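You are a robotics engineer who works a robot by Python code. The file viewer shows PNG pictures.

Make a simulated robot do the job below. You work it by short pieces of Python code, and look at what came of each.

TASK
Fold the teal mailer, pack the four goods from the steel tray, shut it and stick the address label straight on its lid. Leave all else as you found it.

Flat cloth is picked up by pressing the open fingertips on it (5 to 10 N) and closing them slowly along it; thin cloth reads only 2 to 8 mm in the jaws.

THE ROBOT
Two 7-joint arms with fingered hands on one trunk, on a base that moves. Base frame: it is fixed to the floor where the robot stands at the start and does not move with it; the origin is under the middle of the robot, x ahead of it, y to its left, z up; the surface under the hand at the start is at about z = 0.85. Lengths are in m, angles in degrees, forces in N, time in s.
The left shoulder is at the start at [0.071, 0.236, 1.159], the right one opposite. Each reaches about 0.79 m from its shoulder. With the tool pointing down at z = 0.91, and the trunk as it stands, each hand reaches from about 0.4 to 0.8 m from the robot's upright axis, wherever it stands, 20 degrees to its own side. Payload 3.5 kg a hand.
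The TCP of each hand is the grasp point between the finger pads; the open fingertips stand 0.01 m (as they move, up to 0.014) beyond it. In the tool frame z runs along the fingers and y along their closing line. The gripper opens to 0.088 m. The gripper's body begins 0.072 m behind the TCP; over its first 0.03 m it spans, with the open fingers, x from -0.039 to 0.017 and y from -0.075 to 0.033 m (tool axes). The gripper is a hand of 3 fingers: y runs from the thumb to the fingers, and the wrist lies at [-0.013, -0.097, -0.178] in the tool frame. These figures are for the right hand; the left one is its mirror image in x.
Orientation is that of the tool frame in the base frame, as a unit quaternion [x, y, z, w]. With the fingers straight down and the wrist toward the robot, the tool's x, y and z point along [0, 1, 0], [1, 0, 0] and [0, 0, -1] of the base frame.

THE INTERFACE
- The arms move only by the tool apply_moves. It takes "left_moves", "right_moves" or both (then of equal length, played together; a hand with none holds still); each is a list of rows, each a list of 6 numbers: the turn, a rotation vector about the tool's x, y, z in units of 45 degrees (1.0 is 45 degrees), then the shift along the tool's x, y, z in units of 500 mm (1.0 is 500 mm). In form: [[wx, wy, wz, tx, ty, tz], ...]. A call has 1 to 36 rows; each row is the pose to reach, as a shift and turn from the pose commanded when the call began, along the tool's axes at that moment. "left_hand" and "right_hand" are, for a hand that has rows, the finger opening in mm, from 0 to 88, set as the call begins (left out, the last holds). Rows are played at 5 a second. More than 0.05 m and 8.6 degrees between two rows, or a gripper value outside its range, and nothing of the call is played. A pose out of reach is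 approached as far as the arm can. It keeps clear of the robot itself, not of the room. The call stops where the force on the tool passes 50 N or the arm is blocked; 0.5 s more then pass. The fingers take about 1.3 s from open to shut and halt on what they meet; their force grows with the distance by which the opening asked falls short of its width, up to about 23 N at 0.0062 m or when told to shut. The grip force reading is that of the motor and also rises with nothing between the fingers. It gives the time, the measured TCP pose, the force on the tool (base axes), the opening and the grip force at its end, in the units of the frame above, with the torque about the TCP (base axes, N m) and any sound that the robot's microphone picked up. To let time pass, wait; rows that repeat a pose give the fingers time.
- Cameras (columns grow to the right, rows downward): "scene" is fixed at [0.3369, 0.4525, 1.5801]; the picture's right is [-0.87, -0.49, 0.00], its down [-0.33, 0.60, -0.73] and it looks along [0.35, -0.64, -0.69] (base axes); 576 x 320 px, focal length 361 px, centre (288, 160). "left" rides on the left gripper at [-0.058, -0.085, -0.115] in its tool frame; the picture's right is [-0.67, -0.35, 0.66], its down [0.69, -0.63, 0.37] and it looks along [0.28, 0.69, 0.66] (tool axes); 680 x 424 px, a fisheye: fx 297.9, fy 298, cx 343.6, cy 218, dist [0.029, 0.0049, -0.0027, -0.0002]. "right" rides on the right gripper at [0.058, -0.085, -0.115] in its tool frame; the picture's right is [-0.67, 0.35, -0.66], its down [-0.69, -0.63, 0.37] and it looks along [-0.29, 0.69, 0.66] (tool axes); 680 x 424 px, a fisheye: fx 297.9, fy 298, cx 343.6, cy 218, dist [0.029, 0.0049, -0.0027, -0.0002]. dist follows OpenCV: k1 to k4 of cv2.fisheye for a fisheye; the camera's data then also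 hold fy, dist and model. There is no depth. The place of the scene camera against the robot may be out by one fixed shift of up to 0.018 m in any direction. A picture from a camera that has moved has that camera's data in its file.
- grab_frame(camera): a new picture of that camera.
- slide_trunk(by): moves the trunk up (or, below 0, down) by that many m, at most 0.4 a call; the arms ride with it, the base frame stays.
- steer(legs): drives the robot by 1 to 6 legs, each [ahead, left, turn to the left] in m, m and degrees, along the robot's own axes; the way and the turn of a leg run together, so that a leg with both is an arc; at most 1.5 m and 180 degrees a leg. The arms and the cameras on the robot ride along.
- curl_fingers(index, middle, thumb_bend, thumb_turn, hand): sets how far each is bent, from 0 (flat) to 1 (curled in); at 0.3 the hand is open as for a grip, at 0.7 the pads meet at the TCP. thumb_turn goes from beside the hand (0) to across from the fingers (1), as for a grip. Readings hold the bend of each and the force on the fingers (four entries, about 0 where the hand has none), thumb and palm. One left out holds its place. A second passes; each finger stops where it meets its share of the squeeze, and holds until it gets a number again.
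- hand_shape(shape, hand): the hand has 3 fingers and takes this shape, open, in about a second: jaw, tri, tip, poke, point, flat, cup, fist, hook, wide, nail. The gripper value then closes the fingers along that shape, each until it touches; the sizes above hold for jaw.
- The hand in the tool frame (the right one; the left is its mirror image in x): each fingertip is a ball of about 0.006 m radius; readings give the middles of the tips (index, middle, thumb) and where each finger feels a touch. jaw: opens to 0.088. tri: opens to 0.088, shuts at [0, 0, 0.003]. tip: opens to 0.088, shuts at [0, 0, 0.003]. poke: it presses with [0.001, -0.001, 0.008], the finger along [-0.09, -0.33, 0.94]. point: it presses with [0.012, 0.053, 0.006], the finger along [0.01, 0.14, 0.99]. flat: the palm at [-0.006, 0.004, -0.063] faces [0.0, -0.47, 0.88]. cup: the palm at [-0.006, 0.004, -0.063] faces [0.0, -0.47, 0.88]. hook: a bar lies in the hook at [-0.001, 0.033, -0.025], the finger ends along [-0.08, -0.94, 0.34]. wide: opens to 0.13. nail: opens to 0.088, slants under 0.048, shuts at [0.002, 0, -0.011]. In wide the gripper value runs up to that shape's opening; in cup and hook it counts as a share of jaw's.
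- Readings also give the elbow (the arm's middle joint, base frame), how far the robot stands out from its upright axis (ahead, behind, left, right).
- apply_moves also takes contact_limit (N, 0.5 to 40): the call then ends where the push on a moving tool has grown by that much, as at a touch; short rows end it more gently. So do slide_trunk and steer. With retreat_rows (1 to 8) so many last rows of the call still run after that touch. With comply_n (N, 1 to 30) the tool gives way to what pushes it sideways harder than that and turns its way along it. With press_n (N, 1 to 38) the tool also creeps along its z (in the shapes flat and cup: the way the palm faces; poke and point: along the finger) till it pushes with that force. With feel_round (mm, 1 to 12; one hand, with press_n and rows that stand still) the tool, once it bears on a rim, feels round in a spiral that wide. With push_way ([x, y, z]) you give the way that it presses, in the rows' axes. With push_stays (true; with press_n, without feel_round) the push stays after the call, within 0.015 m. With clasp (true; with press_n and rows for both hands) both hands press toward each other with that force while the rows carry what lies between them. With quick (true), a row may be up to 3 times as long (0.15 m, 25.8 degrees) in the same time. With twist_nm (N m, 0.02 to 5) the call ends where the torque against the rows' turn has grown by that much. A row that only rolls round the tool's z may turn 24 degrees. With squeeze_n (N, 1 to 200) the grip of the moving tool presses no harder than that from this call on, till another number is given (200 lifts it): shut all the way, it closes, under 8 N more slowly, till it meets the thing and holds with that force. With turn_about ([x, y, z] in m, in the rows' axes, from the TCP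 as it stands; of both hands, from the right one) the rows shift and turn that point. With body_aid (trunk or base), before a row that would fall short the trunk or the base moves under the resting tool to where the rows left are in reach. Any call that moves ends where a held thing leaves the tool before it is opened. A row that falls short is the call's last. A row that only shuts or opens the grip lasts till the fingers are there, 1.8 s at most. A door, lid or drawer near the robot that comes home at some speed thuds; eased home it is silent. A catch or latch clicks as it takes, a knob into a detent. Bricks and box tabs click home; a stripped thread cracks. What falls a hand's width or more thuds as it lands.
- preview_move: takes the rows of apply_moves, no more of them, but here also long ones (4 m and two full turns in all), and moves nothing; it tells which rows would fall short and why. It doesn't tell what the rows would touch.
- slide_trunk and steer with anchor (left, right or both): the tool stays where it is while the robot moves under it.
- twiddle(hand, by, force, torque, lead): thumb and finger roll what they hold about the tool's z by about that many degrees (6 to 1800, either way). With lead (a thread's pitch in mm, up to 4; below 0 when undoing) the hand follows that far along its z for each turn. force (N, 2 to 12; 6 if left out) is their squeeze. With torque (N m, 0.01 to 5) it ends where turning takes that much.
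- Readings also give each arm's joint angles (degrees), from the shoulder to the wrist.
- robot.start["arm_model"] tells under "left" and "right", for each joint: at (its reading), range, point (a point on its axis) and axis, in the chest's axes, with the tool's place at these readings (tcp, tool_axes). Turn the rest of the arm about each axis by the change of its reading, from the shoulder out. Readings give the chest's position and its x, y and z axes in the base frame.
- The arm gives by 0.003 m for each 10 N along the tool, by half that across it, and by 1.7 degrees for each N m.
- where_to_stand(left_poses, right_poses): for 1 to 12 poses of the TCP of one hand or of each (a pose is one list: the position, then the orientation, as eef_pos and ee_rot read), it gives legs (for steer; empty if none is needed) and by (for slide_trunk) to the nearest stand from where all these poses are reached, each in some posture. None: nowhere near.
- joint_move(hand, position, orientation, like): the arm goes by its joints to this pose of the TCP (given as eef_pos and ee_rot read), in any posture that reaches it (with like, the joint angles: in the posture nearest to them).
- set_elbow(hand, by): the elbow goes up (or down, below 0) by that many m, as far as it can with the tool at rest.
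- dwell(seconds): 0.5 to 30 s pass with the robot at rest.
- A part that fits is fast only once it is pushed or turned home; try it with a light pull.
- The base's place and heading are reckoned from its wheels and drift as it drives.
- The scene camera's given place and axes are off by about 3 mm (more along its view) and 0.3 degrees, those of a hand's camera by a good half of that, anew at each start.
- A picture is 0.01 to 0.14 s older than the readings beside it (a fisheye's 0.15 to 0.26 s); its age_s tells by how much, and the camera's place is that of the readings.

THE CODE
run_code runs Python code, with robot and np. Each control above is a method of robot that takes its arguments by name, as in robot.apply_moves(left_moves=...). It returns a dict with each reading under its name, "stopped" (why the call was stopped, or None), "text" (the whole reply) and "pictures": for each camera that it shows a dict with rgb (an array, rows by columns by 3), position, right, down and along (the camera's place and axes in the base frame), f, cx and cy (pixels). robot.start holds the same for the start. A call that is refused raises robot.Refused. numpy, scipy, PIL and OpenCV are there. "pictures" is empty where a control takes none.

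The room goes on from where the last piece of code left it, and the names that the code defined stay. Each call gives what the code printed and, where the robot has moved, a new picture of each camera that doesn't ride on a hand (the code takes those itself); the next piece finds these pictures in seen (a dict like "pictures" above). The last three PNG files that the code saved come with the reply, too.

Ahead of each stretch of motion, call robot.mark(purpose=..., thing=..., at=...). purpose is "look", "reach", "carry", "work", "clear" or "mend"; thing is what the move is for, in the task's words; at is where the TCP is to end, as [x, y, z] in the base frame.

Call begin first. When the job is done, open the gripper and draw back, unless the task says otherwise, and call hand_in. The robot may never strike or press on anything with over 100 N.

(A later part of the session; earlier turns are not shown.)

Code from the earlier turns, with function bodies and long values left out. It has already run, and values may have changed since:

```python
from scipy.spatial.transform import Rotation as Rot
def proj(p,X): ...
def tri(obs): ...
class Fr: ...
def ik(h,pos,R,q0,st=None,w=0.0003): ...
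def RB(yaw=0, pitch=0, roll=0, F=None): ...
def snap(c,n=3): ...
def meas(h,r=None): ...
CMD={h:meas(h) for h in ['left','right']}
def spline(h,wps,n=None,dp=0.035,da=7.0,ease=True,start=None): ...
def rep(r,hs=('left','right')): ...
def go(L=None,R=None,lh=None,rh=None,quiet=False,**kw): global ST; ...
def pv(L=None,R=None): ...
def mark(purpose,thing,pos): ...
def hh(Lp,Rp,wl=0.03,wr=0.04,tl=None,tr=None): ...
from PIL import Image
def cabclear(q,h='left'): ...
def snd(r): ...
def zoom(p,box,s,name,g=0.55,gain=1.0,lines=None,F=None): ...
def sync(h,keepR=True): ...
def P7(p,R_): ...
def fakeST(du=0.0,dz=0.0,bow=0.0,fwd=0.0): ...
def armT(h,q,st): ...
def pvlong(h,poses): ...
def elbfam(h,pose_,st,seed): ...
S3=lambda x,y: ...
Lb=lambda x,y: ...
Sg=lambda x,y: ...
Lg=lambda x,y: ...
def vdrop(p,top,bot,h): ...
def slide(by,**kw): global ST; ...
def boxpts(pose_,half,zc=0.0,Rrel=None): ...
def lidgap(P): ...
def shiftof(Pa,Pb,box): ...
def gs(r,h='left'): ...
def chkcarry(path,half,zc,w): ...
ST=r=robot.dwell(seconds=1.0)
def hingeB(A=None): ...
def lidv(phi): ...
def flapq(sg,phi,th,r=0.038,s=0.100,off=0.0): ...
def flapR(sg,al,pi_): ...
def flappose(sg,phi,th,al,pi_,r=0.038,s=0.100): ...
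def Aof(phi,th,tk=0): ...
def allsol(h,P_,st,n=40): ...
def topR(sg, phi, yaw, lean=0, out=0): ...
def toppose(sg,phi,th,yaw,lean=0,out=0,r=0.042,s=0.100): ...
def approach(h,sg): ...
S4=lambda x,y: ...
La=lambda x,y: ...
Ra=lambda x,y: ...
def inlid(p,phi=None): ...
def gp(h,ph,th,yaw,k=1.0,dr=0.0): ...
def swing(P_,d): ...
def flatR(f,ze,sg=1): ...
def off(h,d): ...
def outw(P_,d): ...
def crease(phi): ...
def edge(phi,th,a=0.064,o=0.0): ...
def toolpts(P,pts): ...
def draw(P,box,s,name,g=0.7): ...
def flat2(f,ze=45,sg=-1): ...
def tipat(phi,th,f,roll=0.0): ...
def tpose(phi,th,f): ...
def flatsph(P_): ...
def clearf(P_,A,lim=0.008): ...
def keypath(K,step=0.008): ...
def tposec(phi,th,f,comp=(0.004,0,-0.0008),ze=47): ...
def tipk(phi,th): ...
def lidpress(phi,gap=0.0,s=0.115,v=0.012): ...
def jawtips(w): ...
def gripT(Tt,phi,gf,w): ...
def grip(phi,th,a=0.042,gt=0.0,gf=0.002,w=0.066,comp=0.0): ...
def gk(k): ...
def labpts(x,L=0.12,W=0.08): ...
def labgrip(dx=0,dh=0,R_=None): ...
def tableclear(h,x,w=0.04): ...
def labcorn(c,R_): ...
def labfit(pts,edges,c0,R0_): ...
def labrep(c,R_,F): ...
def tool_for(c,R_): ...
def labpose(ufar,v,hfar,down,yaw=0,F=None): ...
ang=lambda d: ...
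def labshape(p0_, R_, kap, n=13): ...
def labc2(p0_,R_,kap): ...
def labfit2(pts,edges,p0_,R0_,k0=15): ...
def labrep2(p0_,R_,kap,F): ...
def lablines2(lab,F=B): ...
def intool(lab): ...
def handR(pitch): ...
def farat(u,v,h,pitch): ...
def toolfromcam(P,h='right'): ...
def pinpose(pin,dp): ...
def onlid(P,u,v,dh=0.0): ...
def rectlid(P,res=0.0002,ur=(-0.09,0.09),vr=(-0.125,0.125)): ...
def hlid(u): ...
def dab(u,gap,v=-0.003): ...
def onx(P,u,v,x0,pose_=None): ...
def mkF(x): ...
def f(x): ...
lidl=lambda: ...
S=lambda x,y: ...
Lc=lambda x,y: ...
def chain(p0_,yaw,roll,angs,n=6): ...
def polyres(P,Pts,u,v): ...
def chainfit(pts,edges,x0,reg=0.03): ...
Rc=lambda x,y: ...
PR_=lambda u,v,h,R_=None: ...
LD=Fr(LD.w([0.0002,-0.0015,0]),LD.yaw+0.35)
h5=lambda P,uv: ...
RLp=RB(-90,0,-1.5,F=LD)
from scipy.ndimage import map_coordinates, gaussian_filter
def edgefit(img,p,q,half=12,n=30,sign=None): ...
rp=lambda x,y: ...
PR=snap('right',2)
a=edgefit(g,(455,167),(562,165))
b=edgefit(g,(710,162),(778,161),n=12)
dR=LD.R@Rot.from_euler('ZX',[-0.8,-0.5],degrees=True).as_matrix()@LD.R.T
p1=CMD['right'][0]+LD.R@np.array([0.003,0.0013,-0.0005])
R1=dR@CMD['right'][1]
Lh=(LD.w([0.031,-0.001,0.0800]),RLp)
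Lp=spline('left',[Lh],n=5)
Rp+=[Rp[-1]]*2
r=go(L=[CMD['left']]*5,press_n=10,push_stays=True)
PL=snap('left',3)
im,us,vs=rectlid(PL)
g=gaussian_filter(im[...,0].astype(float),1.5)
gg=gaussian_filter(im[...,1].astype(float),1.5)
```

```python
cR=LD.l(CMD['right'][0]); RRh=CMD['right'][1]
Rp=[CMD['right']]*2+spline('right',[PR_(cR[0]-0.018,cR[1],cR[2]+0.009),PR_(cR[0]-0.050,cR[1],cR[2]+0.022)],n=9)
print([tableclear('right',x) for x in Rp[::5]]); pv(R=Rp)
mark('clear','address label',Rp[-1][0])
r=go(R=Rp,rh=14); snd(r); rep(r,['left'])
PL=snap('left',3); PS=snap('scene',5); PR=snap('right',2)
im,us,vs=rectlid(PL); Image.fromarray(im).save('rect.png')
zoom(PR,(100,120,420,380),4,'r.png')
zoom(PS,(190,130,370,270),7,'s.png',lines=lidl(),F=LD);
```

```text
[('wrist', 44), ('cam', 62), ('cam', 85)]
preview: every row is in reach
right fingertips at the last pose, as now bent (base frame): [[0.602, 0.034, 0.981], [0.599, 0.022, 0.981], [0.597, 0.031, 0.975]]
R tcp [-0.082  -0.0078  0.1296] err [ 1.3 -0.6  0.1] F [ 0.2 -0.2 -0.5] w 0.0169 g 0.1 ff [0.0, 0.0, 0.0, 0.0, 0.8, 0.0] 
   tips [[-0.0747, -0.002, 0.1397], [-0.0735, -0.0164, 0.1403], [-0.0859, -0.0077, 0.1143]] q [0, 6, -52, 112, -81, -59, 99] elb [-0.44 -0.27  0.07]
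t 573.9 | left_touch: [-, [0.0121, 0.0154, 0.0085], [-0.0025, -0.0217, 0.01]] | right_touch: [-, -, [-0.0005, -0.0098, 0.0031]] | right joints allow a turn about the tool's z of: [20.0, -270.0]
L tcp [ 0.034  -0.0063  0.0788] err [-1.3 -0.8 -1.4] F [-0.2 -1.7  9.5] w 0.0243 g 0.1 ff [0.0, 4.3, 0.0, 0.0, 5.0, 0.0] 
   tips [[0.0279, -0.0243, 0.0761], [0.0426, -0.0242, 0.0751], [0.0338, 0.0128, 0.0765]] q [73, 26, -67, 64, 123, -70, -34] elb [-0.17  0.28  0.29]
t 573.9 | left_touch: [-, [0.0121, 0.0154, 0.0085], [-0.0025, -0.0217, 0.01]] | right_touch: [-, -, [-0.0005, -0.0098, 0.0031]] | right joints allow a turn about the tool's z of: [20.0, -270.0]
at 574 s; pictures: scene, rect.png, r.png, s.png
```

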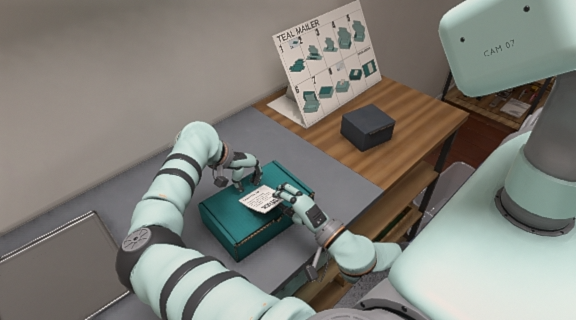

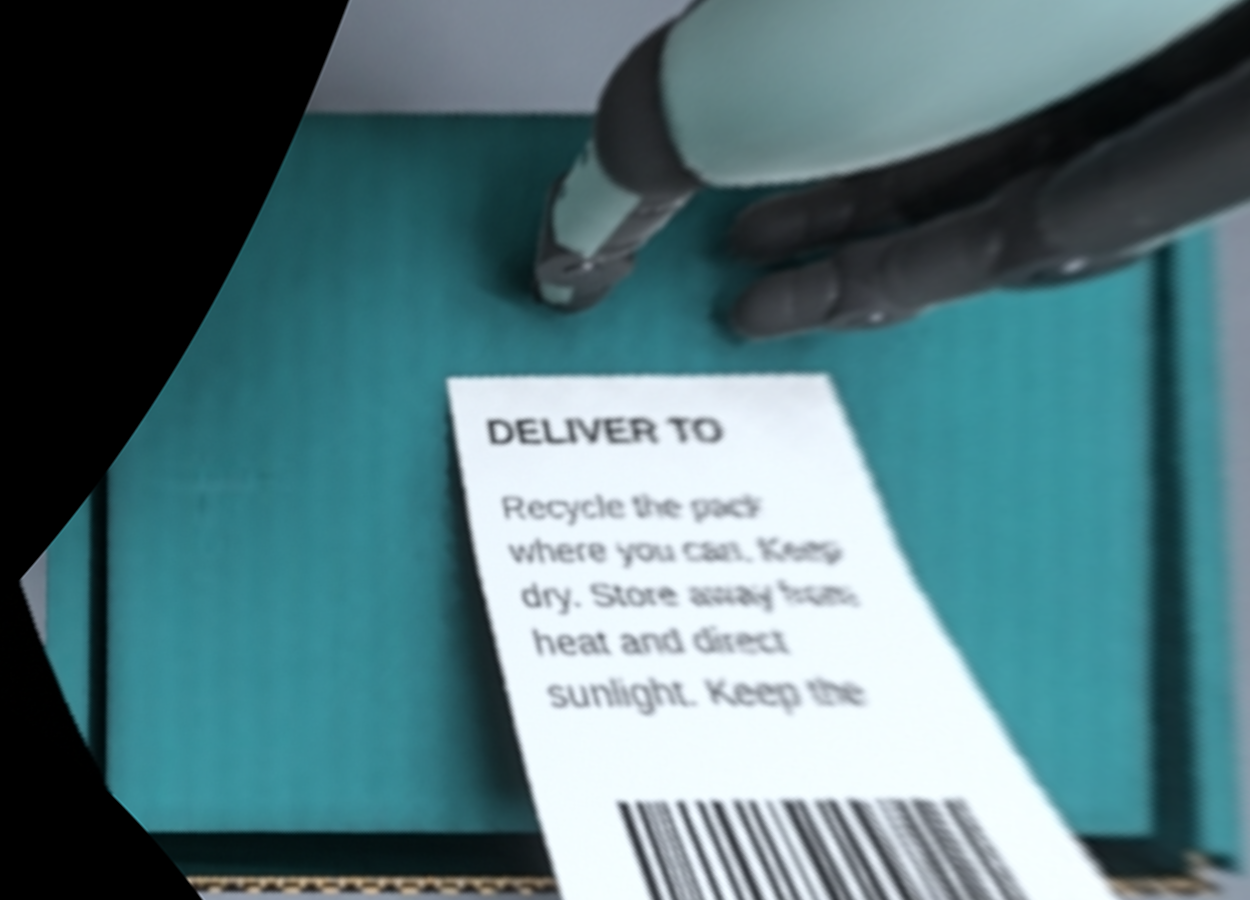

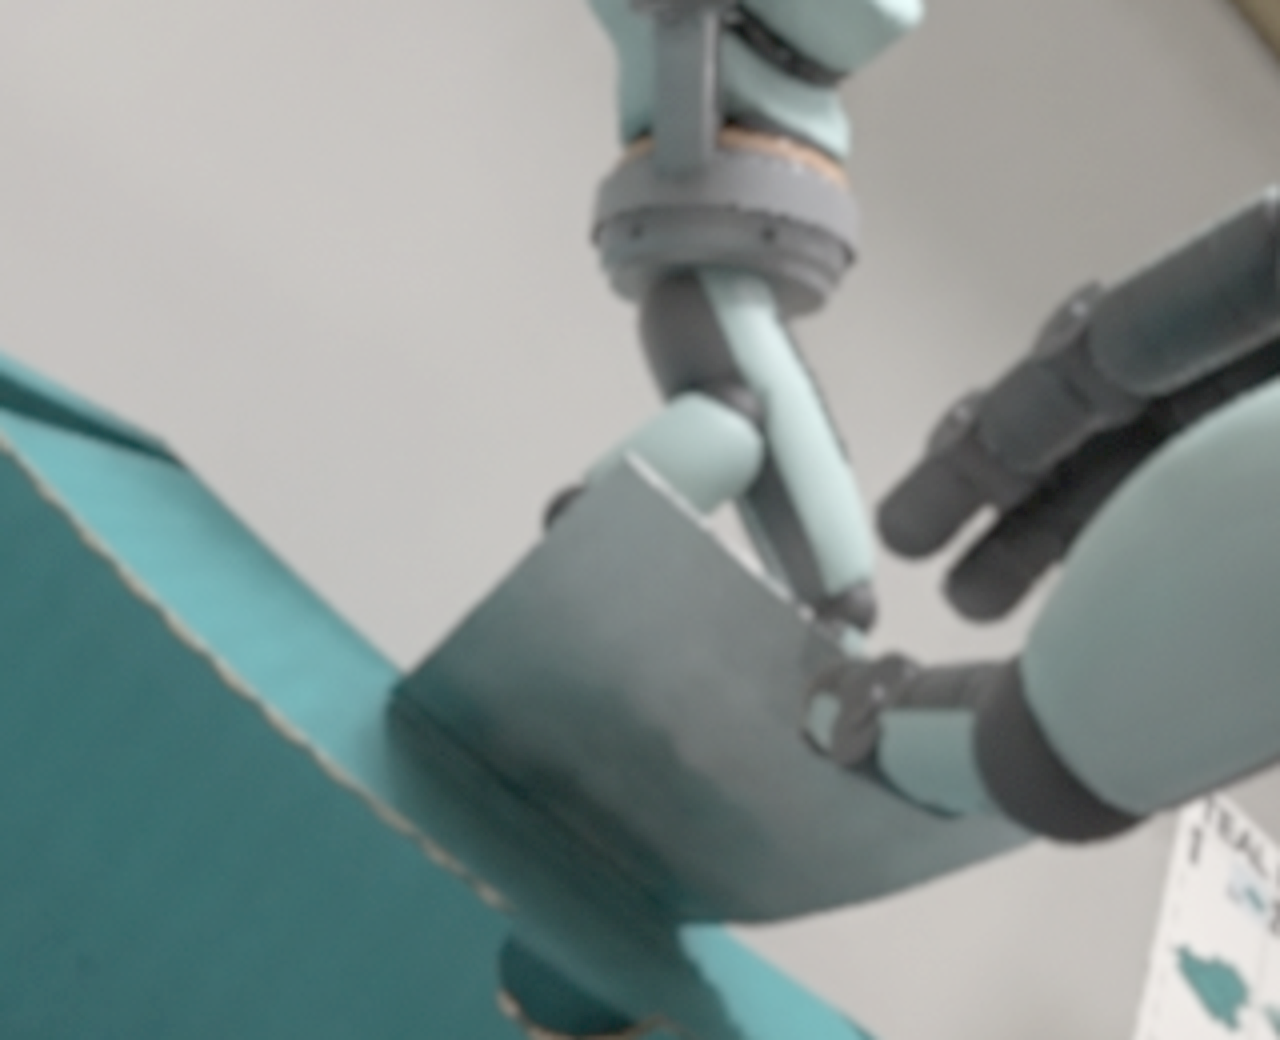

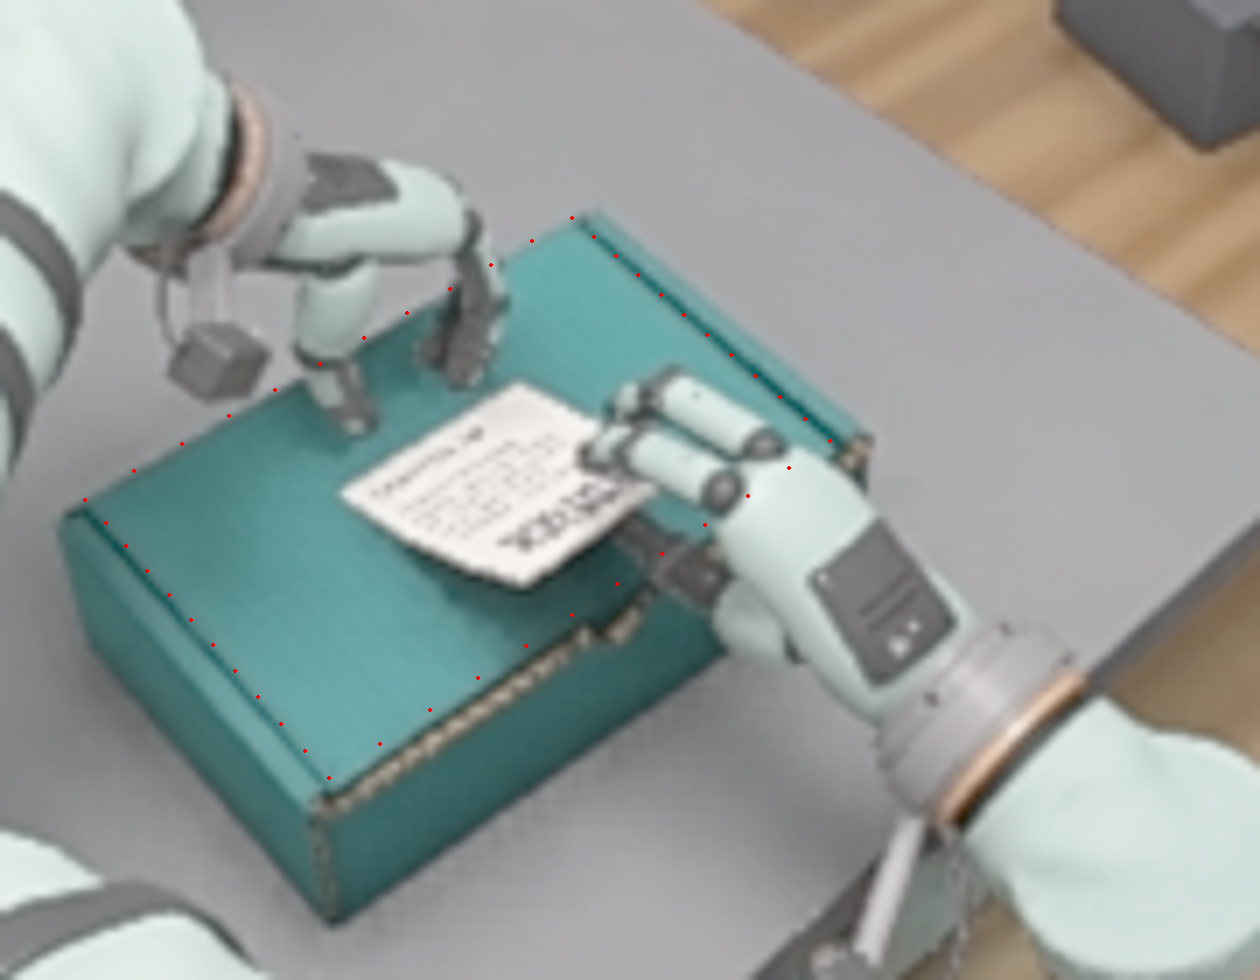

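```python
PL=snap('left',8); PR=snap('right',8)
p,R_=meas('right'); th=p+R_@np.array(ST['right_fingertips'][2])
print(ST['right_fingertips'],ST['right_bend'])
uv=proj(PL,th); print(uv); x,y=uv.round().astype(int)
zoom(PL,(x-60,max(y-50,0),x+70,y+60),10,'l.png',g=1.3)
uv=proj(PR,th); print(uv); x,y=uv.round().astype(int)
zoom(PR,(x-60,y-70,x+70,y+50),10,'r.png',g=0.7)
print(ST['text'])
```

```text
[[0.0051, 0.0123, 0.0032], [-0.0094, 0.0128, 0.0031], [0.0005, -0.0156, 0.0022]] [0.64, 0.64, 0.61, 1.0]
[508.47978585  49.46491201]
[311.322691 296.482365]
time: 573.9
left_eef_pos: [0.71, -0.0093, 0.9308]
left_ee_rot: [0.985, -0.174, -0.012, 0.001]
left_force: [-0.8, -1.5, 9.5]
left_still pressing with: 10
left_ft_torque: [0.0, -0.04, -0.05]
left_gripper_width: 0.0243
left_grip_force: 0.1
left_shape: wide
left_bend: [0.59, 0.6, 0.59, 1.0]
left_finger forces: [0.0, 4.3, 0.0, 0.0, 5.0, 0.0]
left_fingertips: [[-0.0059, 0.0181, 0.0029], [0.0088, 0.0179, 0.0036], [-0.0003, -0.0191, 0.0022]]
left_touch: [-, [0.0121, 0.0154, 0.0085], [-0.0025, -0.0217, 0.01]]
left_joint angles: [72.7, 26.1, -66.7, 63.6, 123.2, -70.5, -33.8]
left_elbow: [0.6175, 0.3277, 1.1453]
right_eef_pos: [0.6003, 0.0283, 0.9816]
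right_ee_rot: [0.66, 0.506, 0.332, 0.445]
right_force: [0.1, -0.2, -0.5]
right_ft_torque: [-0.01, 0.0, 0.01]
right_gripper_width: 0.0169
right_grip_force: 0.1
right_shape: jaw
right_bend: [0.64, 0.64, 0.61, 1.0]
right_finger forces: [0.0, 0.0, 0.0, 0.0, 0.8, 0.0]
right_fingertips: [[0.0051, 0.0123, 0.0032], [-0.0094, 0.0128, 0.0031], [0.0005, -0.0156, 0.0022]]
right_touch: [-, -, [-0.0005, -0.0098, 0.0031]]
right_joint angles: [-0.3, 6.4, -52.5, 111.6, -80.9, -58.9, 98.7]
right_elbow: [0.1756, -0.0991, 0.918]
right joints allow a turn about the tool's z of: [20.0, -270.0]
trunk travel left (down, up): [-0.3, 0.155]
robot x, y, heading: [0.2184, 0.1434, -16.0]
stands out: [0.6, 0.265, 0.349, 0.322]
chest position: [0.2092, 0.1519, 1.2228]
chest axes: [[0.9588, -0.2764, -0.0663], [0.277, 0.9609, 0.0], [0.0637, -0.0184, 0.9978]]
stops so far: 2
at 574 s; pictures: l.png, r.png
```

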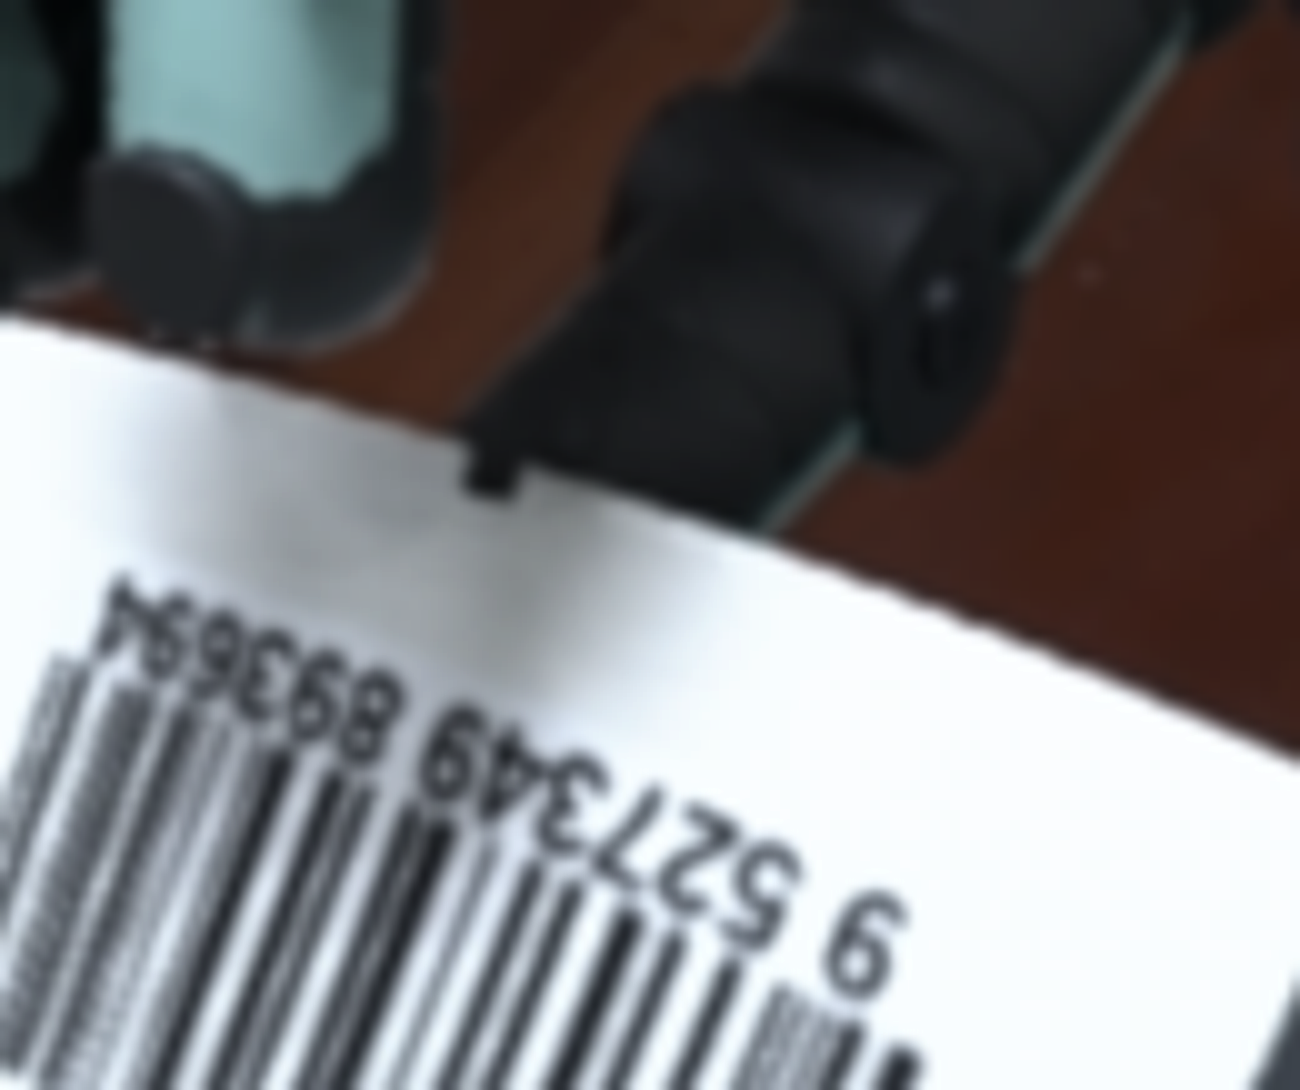

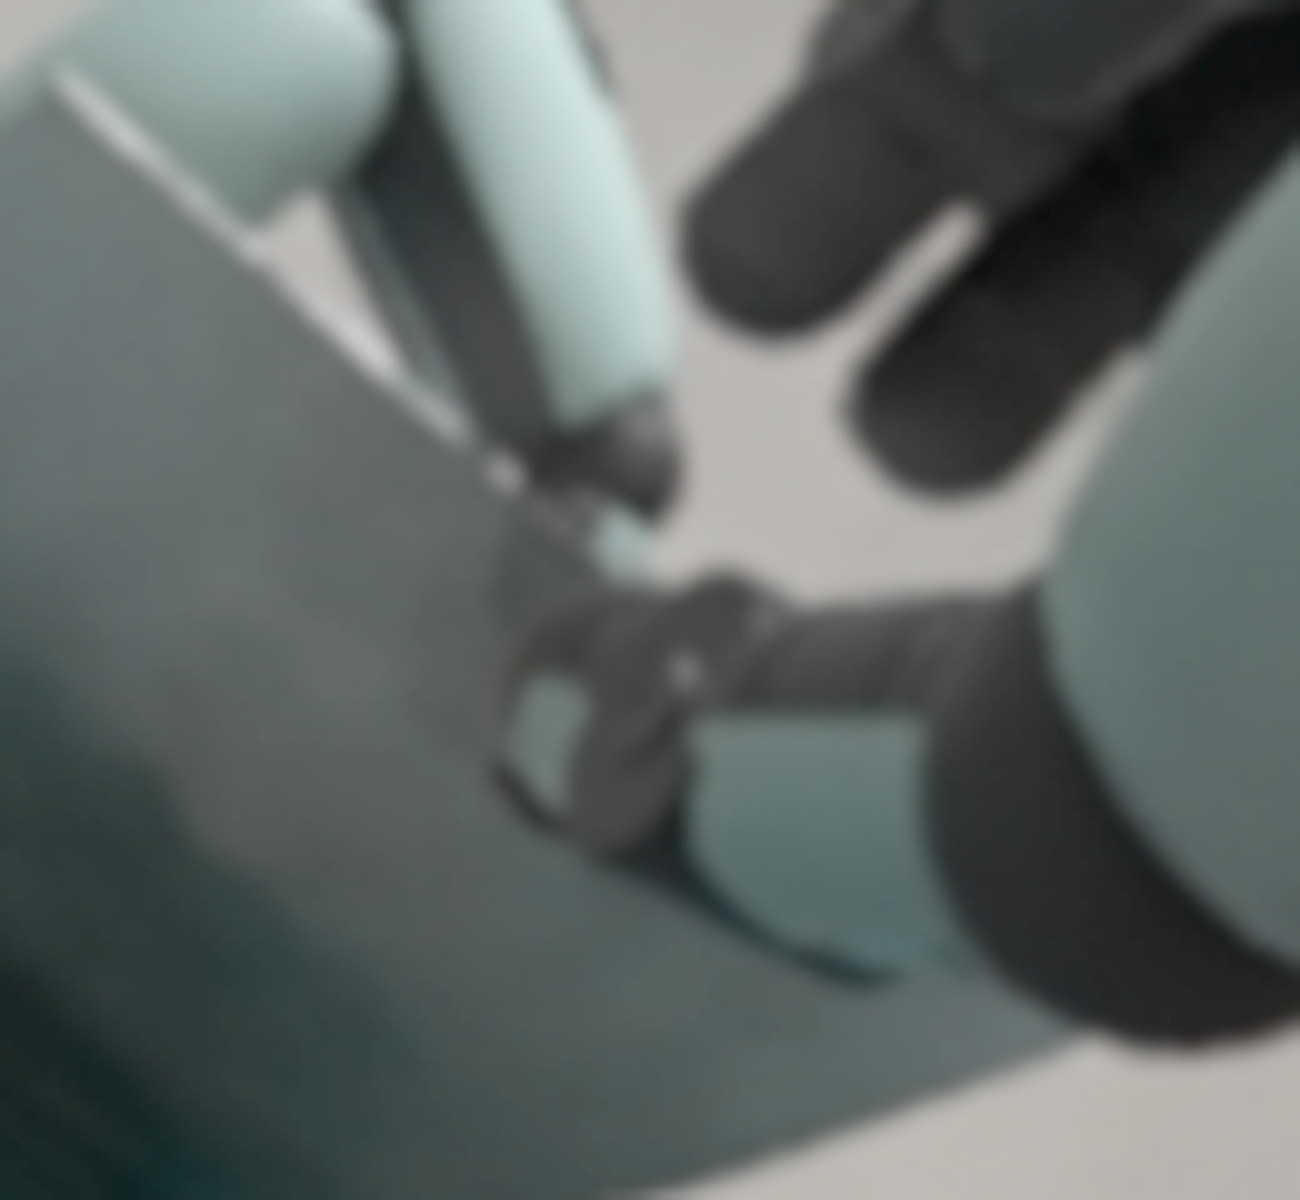

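```python
cR=LD.l(CMD['right'][0])
tgt=PR_(cR[0]+0.002,cR[1],cR[2]-0.005)
Rp=spline('right',[tgt],n=3); Rp+=[Rp[-1]]*3
mark('mend','address label',tgt[0])
r=go(R=Rp,rh=0); snd(r)
PL=snap('left',4); PR=snap('right',3); PS=snap('scene',5)
zoom(PL,(380,0,680,300),4,'l.png',g=1.0)
zoom(PR,(180,180,420,380),5,'r.png')
im,us,vs=rectlid(PL); Image.fromarray(im).save('rect.png')
```

```text
R tcp [-0.0822 -0.0069  0.1244] err [-0.9  0.3 -0.1] F [-0.1  0.6 -0.7] w 0.0024 g 20.0 ff [9.7, 4.3, 0.1, 0.0, 13.4, 0.0] 
   tips [[-0.0806, -0.0029, 0.1238], [-0.0786, -0.0151, 0.1249], [-0.0841, -0.0069, 0.1179]] q [0, 6, -52, 111, -82, -59, 100] elb [-0.44 -0.27  0.07]
t 575.5 | left_touch: [-, [0.0126, 0.0155, 0.0092], -] | right_touch: [[0.0041, -0.0036, 0.0023], [-0.008, -0.0033, 0.0015], [-0.0001, -0.0038, 0.0027]] | right joints allow a turn about the tool's z of: [20.0, -270.0]
at 575 s; pictures: scene, l.png, r.png, rect.png
```

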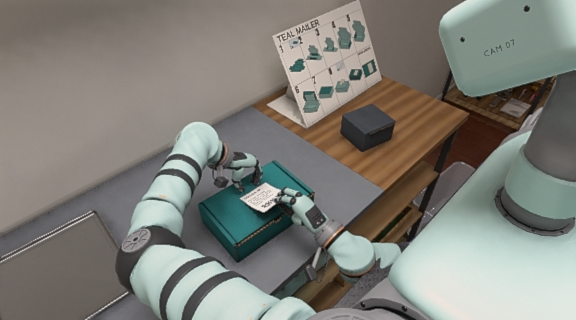

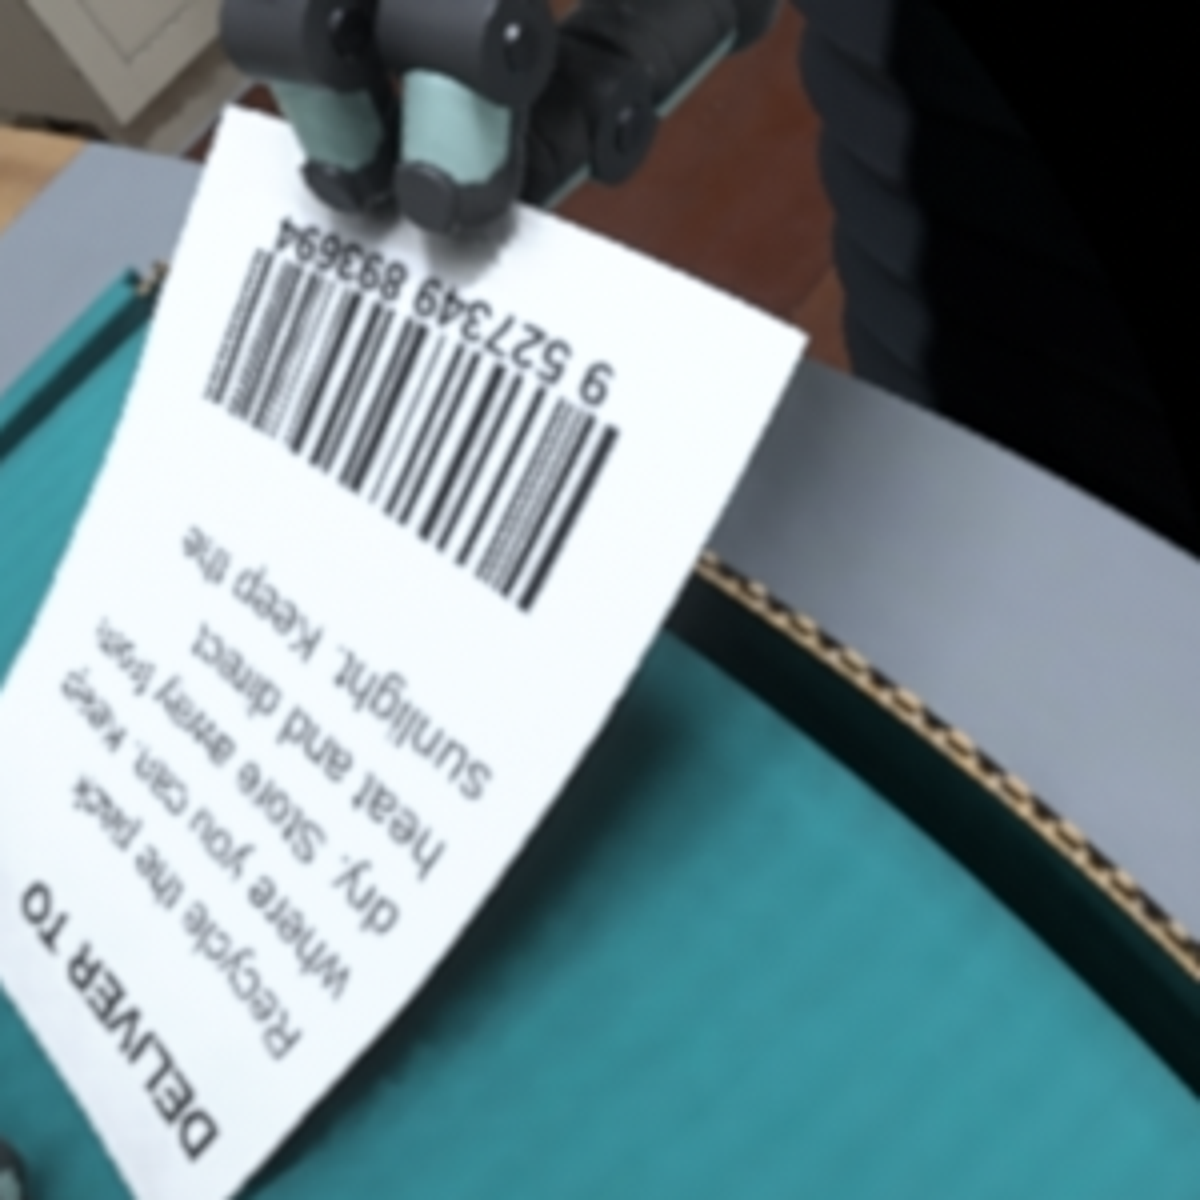

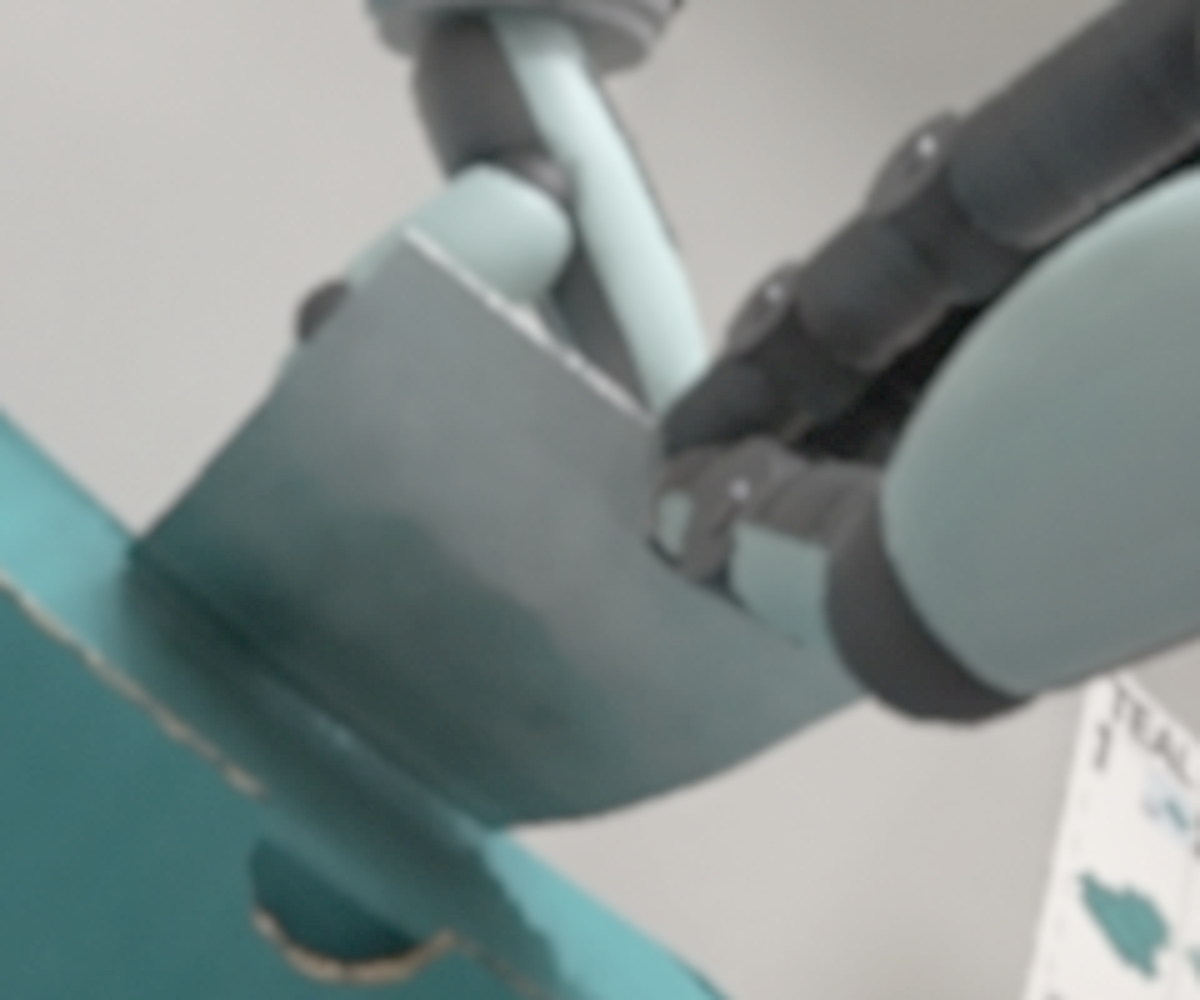

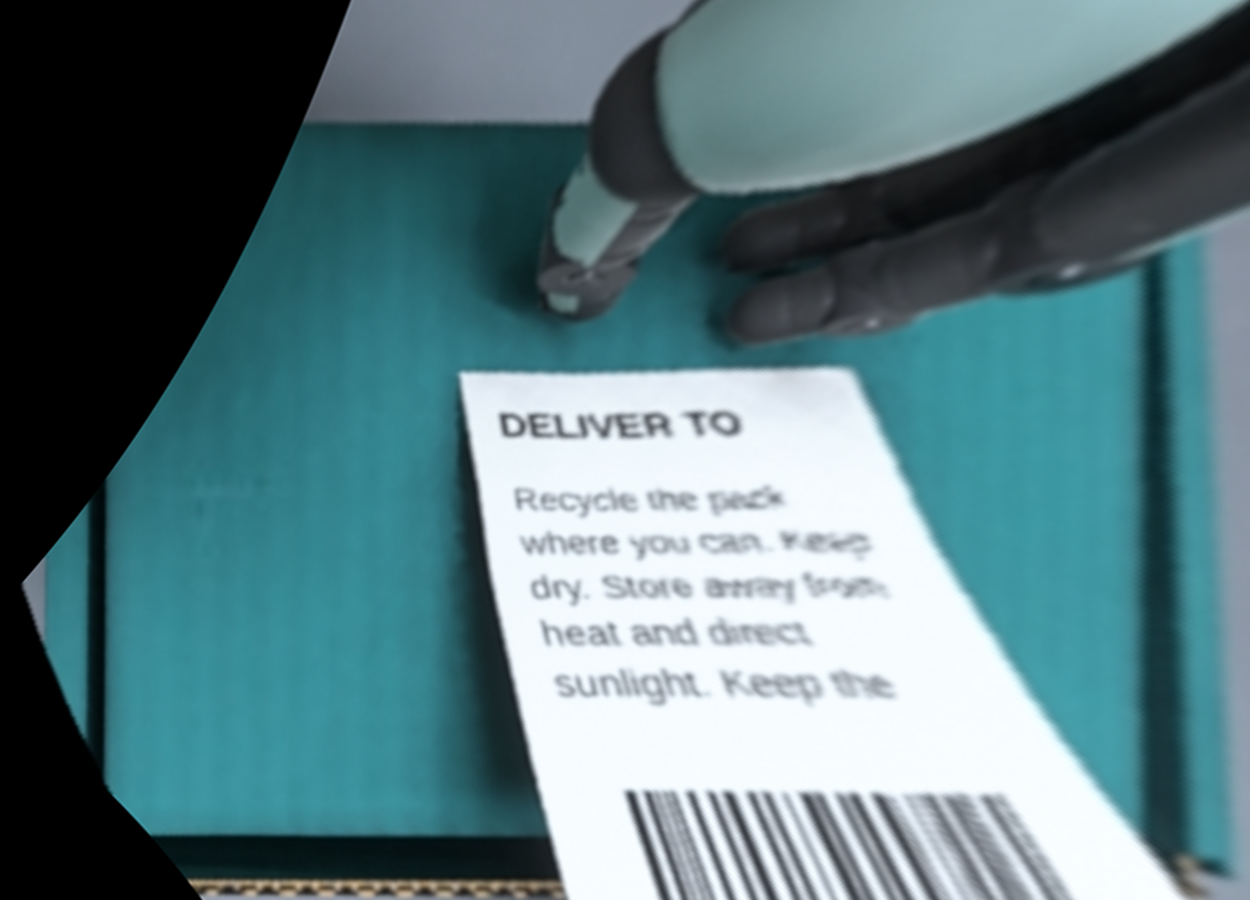

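```python
LD=Fr(LD.w([-0.005,0.0005,0]),LD.yaw); B=Fr(LD.w([-0.0034,0.004,0]),LD.yaw+0.2)
sync('left'); c0=LD.l(CMD['left'][0]); cR=LD.l(CMD['right'][0]); print(c0,cR)
v0=cR[1]+0.002
Rp=spline('right',[PR_(-0.066,cR[1],0.147),PR_(-0.050,v0,0.163),PR_(-0.028,v0,0.165)],n=13)
Lw=(LD.w([0.040,0.118,0.128]),RB(-90,6,0,F=LD))
Lp=[CMD['left']]*1+spline('left',[(LD.w(c0+[0.004,0.008,0.022]),CMD['left'][1]),(LD.w([0.046,0.06,0.122]),RB(-90,3,0,F=LD)),Lw],n=11)+[Lw]
print([hh(a,b,0.025,0.002)[0] for a,b in zip(Lp,Rp)])
print([(LD.l(a[0]).round(3).tolist(),LD.l(b[0]).round(3).tolist()) for a,b in zip(Lp,Rp)])
qL=np.array(ST['left_joint angles'])
for a in (Lw,(LD.w([0.02,0.075,0.06]),RB(-90,15,0,F=LD)),(LD.w([-0.05,0.075,0.06]),RB(-90,15,0,F=LD))):
    qL,e1,e2=ik('left',*a,qL,ST); print(qL.round(),round(e1,1),round(e2,1),cabclear(qL))
print(pvlong('left',[Lw,(LD.w([0.02,0.075,0.06]),RB(-90,15,0,F=LD)),(LD.w([-0.05,0.075,0.06]),RB(-90,15,0,F=LD))]))
```

```text
left true cmd - my cmd [-0.4  1.  -6. ] meas rot err [-0.4  0.3  0.1]
[ 0.03646852 -0.00085712  0.07421067] [-0.07966906 -0.0039797   0.12448551]
[86, 86, 85, 83, 81, 80, 78, 77, 78, 80, 84, 87, 85]
[([0.036, -0.001, 0.074], [-0.078, -0.004, 0.128]), ([0.038, 0.002, 0.084], [-0.076, -0.004, 0.132]), ([0.04, 0.006, 0.094], [-0.073, -0.004, 0.137]), ([0.042, 0.013, 0.102], [-0.07, -0.004, 0.142]), ([0.044, 0.025, 0.11], [-0.066, -0.004, 0.147]), ([0.045, 0.04, 0.117], [-0.062, -0.004, 0.152]), ([0.046, 0.056, 0.121], [-0.058, -0.003, 0.158]), ([0.046, 0.07, 0.124], [-0.053, -0.002, 0.162]), ([0.045, 0.084, 0.126], [-0.048, -0.002, 0.163]), ([0.043, 0.097, 0.127], [-0.043, -0.002, 0.164]), ([0.042, 0.108, 0.128], [-0.037, -0.002, 0.165]), ([0.04, 0.118, 0.128], [-0.032, -0.002, 0.165]), ([0.04, 0.118, 0.128], [-0.028, -0.002,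 0.165])]
[ 67.  43. -57.  71. 135. -79. -41.] 0.0 0.0 295
[ 58.  37. -57.  70. 133. -69. -53.] 0.0 0.0 269
[ 51.  47. -58.  92. 125. -59. -45.] 0.0 0.0 256
every row is in reach
at 575 s; pictures: scene
```

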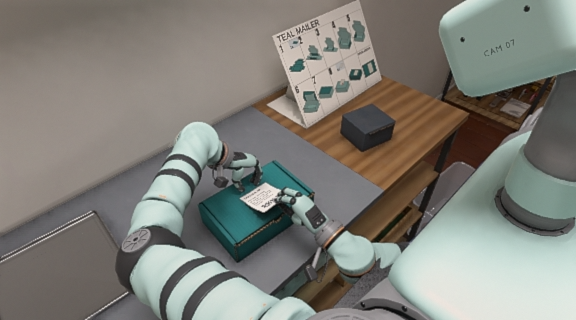

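```python
mark('mend','address label',Rp[-1][0])
r=go(L=Lp,R=Rp); snd(r)
PL=snap('left',3); PR=snap('right',2); PS=snap('scene',5)
zoom(PL,(280,0,680,424),3,'l.png',lines=lidl(),F=LD,g=0.9)
zoom(PR,(170,190,410,420),5,'r.png')
im,us,vs=rectlid(PL); Image.fromarray(im).save('rect.png')
```

```text
L tcp [0.0439 0.1146 0.1273] err [ 0.1  0.7 -0.7] F [-0.3 -0.   0.4] w 0.0255 g 0.0 ff [0.0, 0.1, 0.0, 0.0, 0.0, 0.0] 
   tips [[0.038, 0.0963, 0.1264], [0.0535, 0.0961, 0.1255], [0.0437, 0.1319, 0.1229]] q [67, 44, -58, 73, 135, -78, -41] elb [-0.19  0.37  0.31]
R tcp [-0.0251 -0.0051  0.1638] err [-0.5  0.7 -1.2] F [ 0.2  0.5 -0.6] w 0.0 g 19.6 ff [0.1, 0.0, 0.0, 0.0, 0.0, 0.0] 
   tips [[-0.0261, -0.0014, 0.1595], [-0.0238, -0.0149, 0.1599], [-0.0265, -0.0058, 0.1604]] q [7, 4, -46, 111, -71, -55, 89] elb [-0.4  -0.25  0.07]
t 579.1 | left joints allow a turn about the tool's z of: [70.0, -190.0] | right joints allow a turn about the tool's z of: [20.0, -270.0]
at 579 s; pictures: scene, l.png, r.png, rect.png
```

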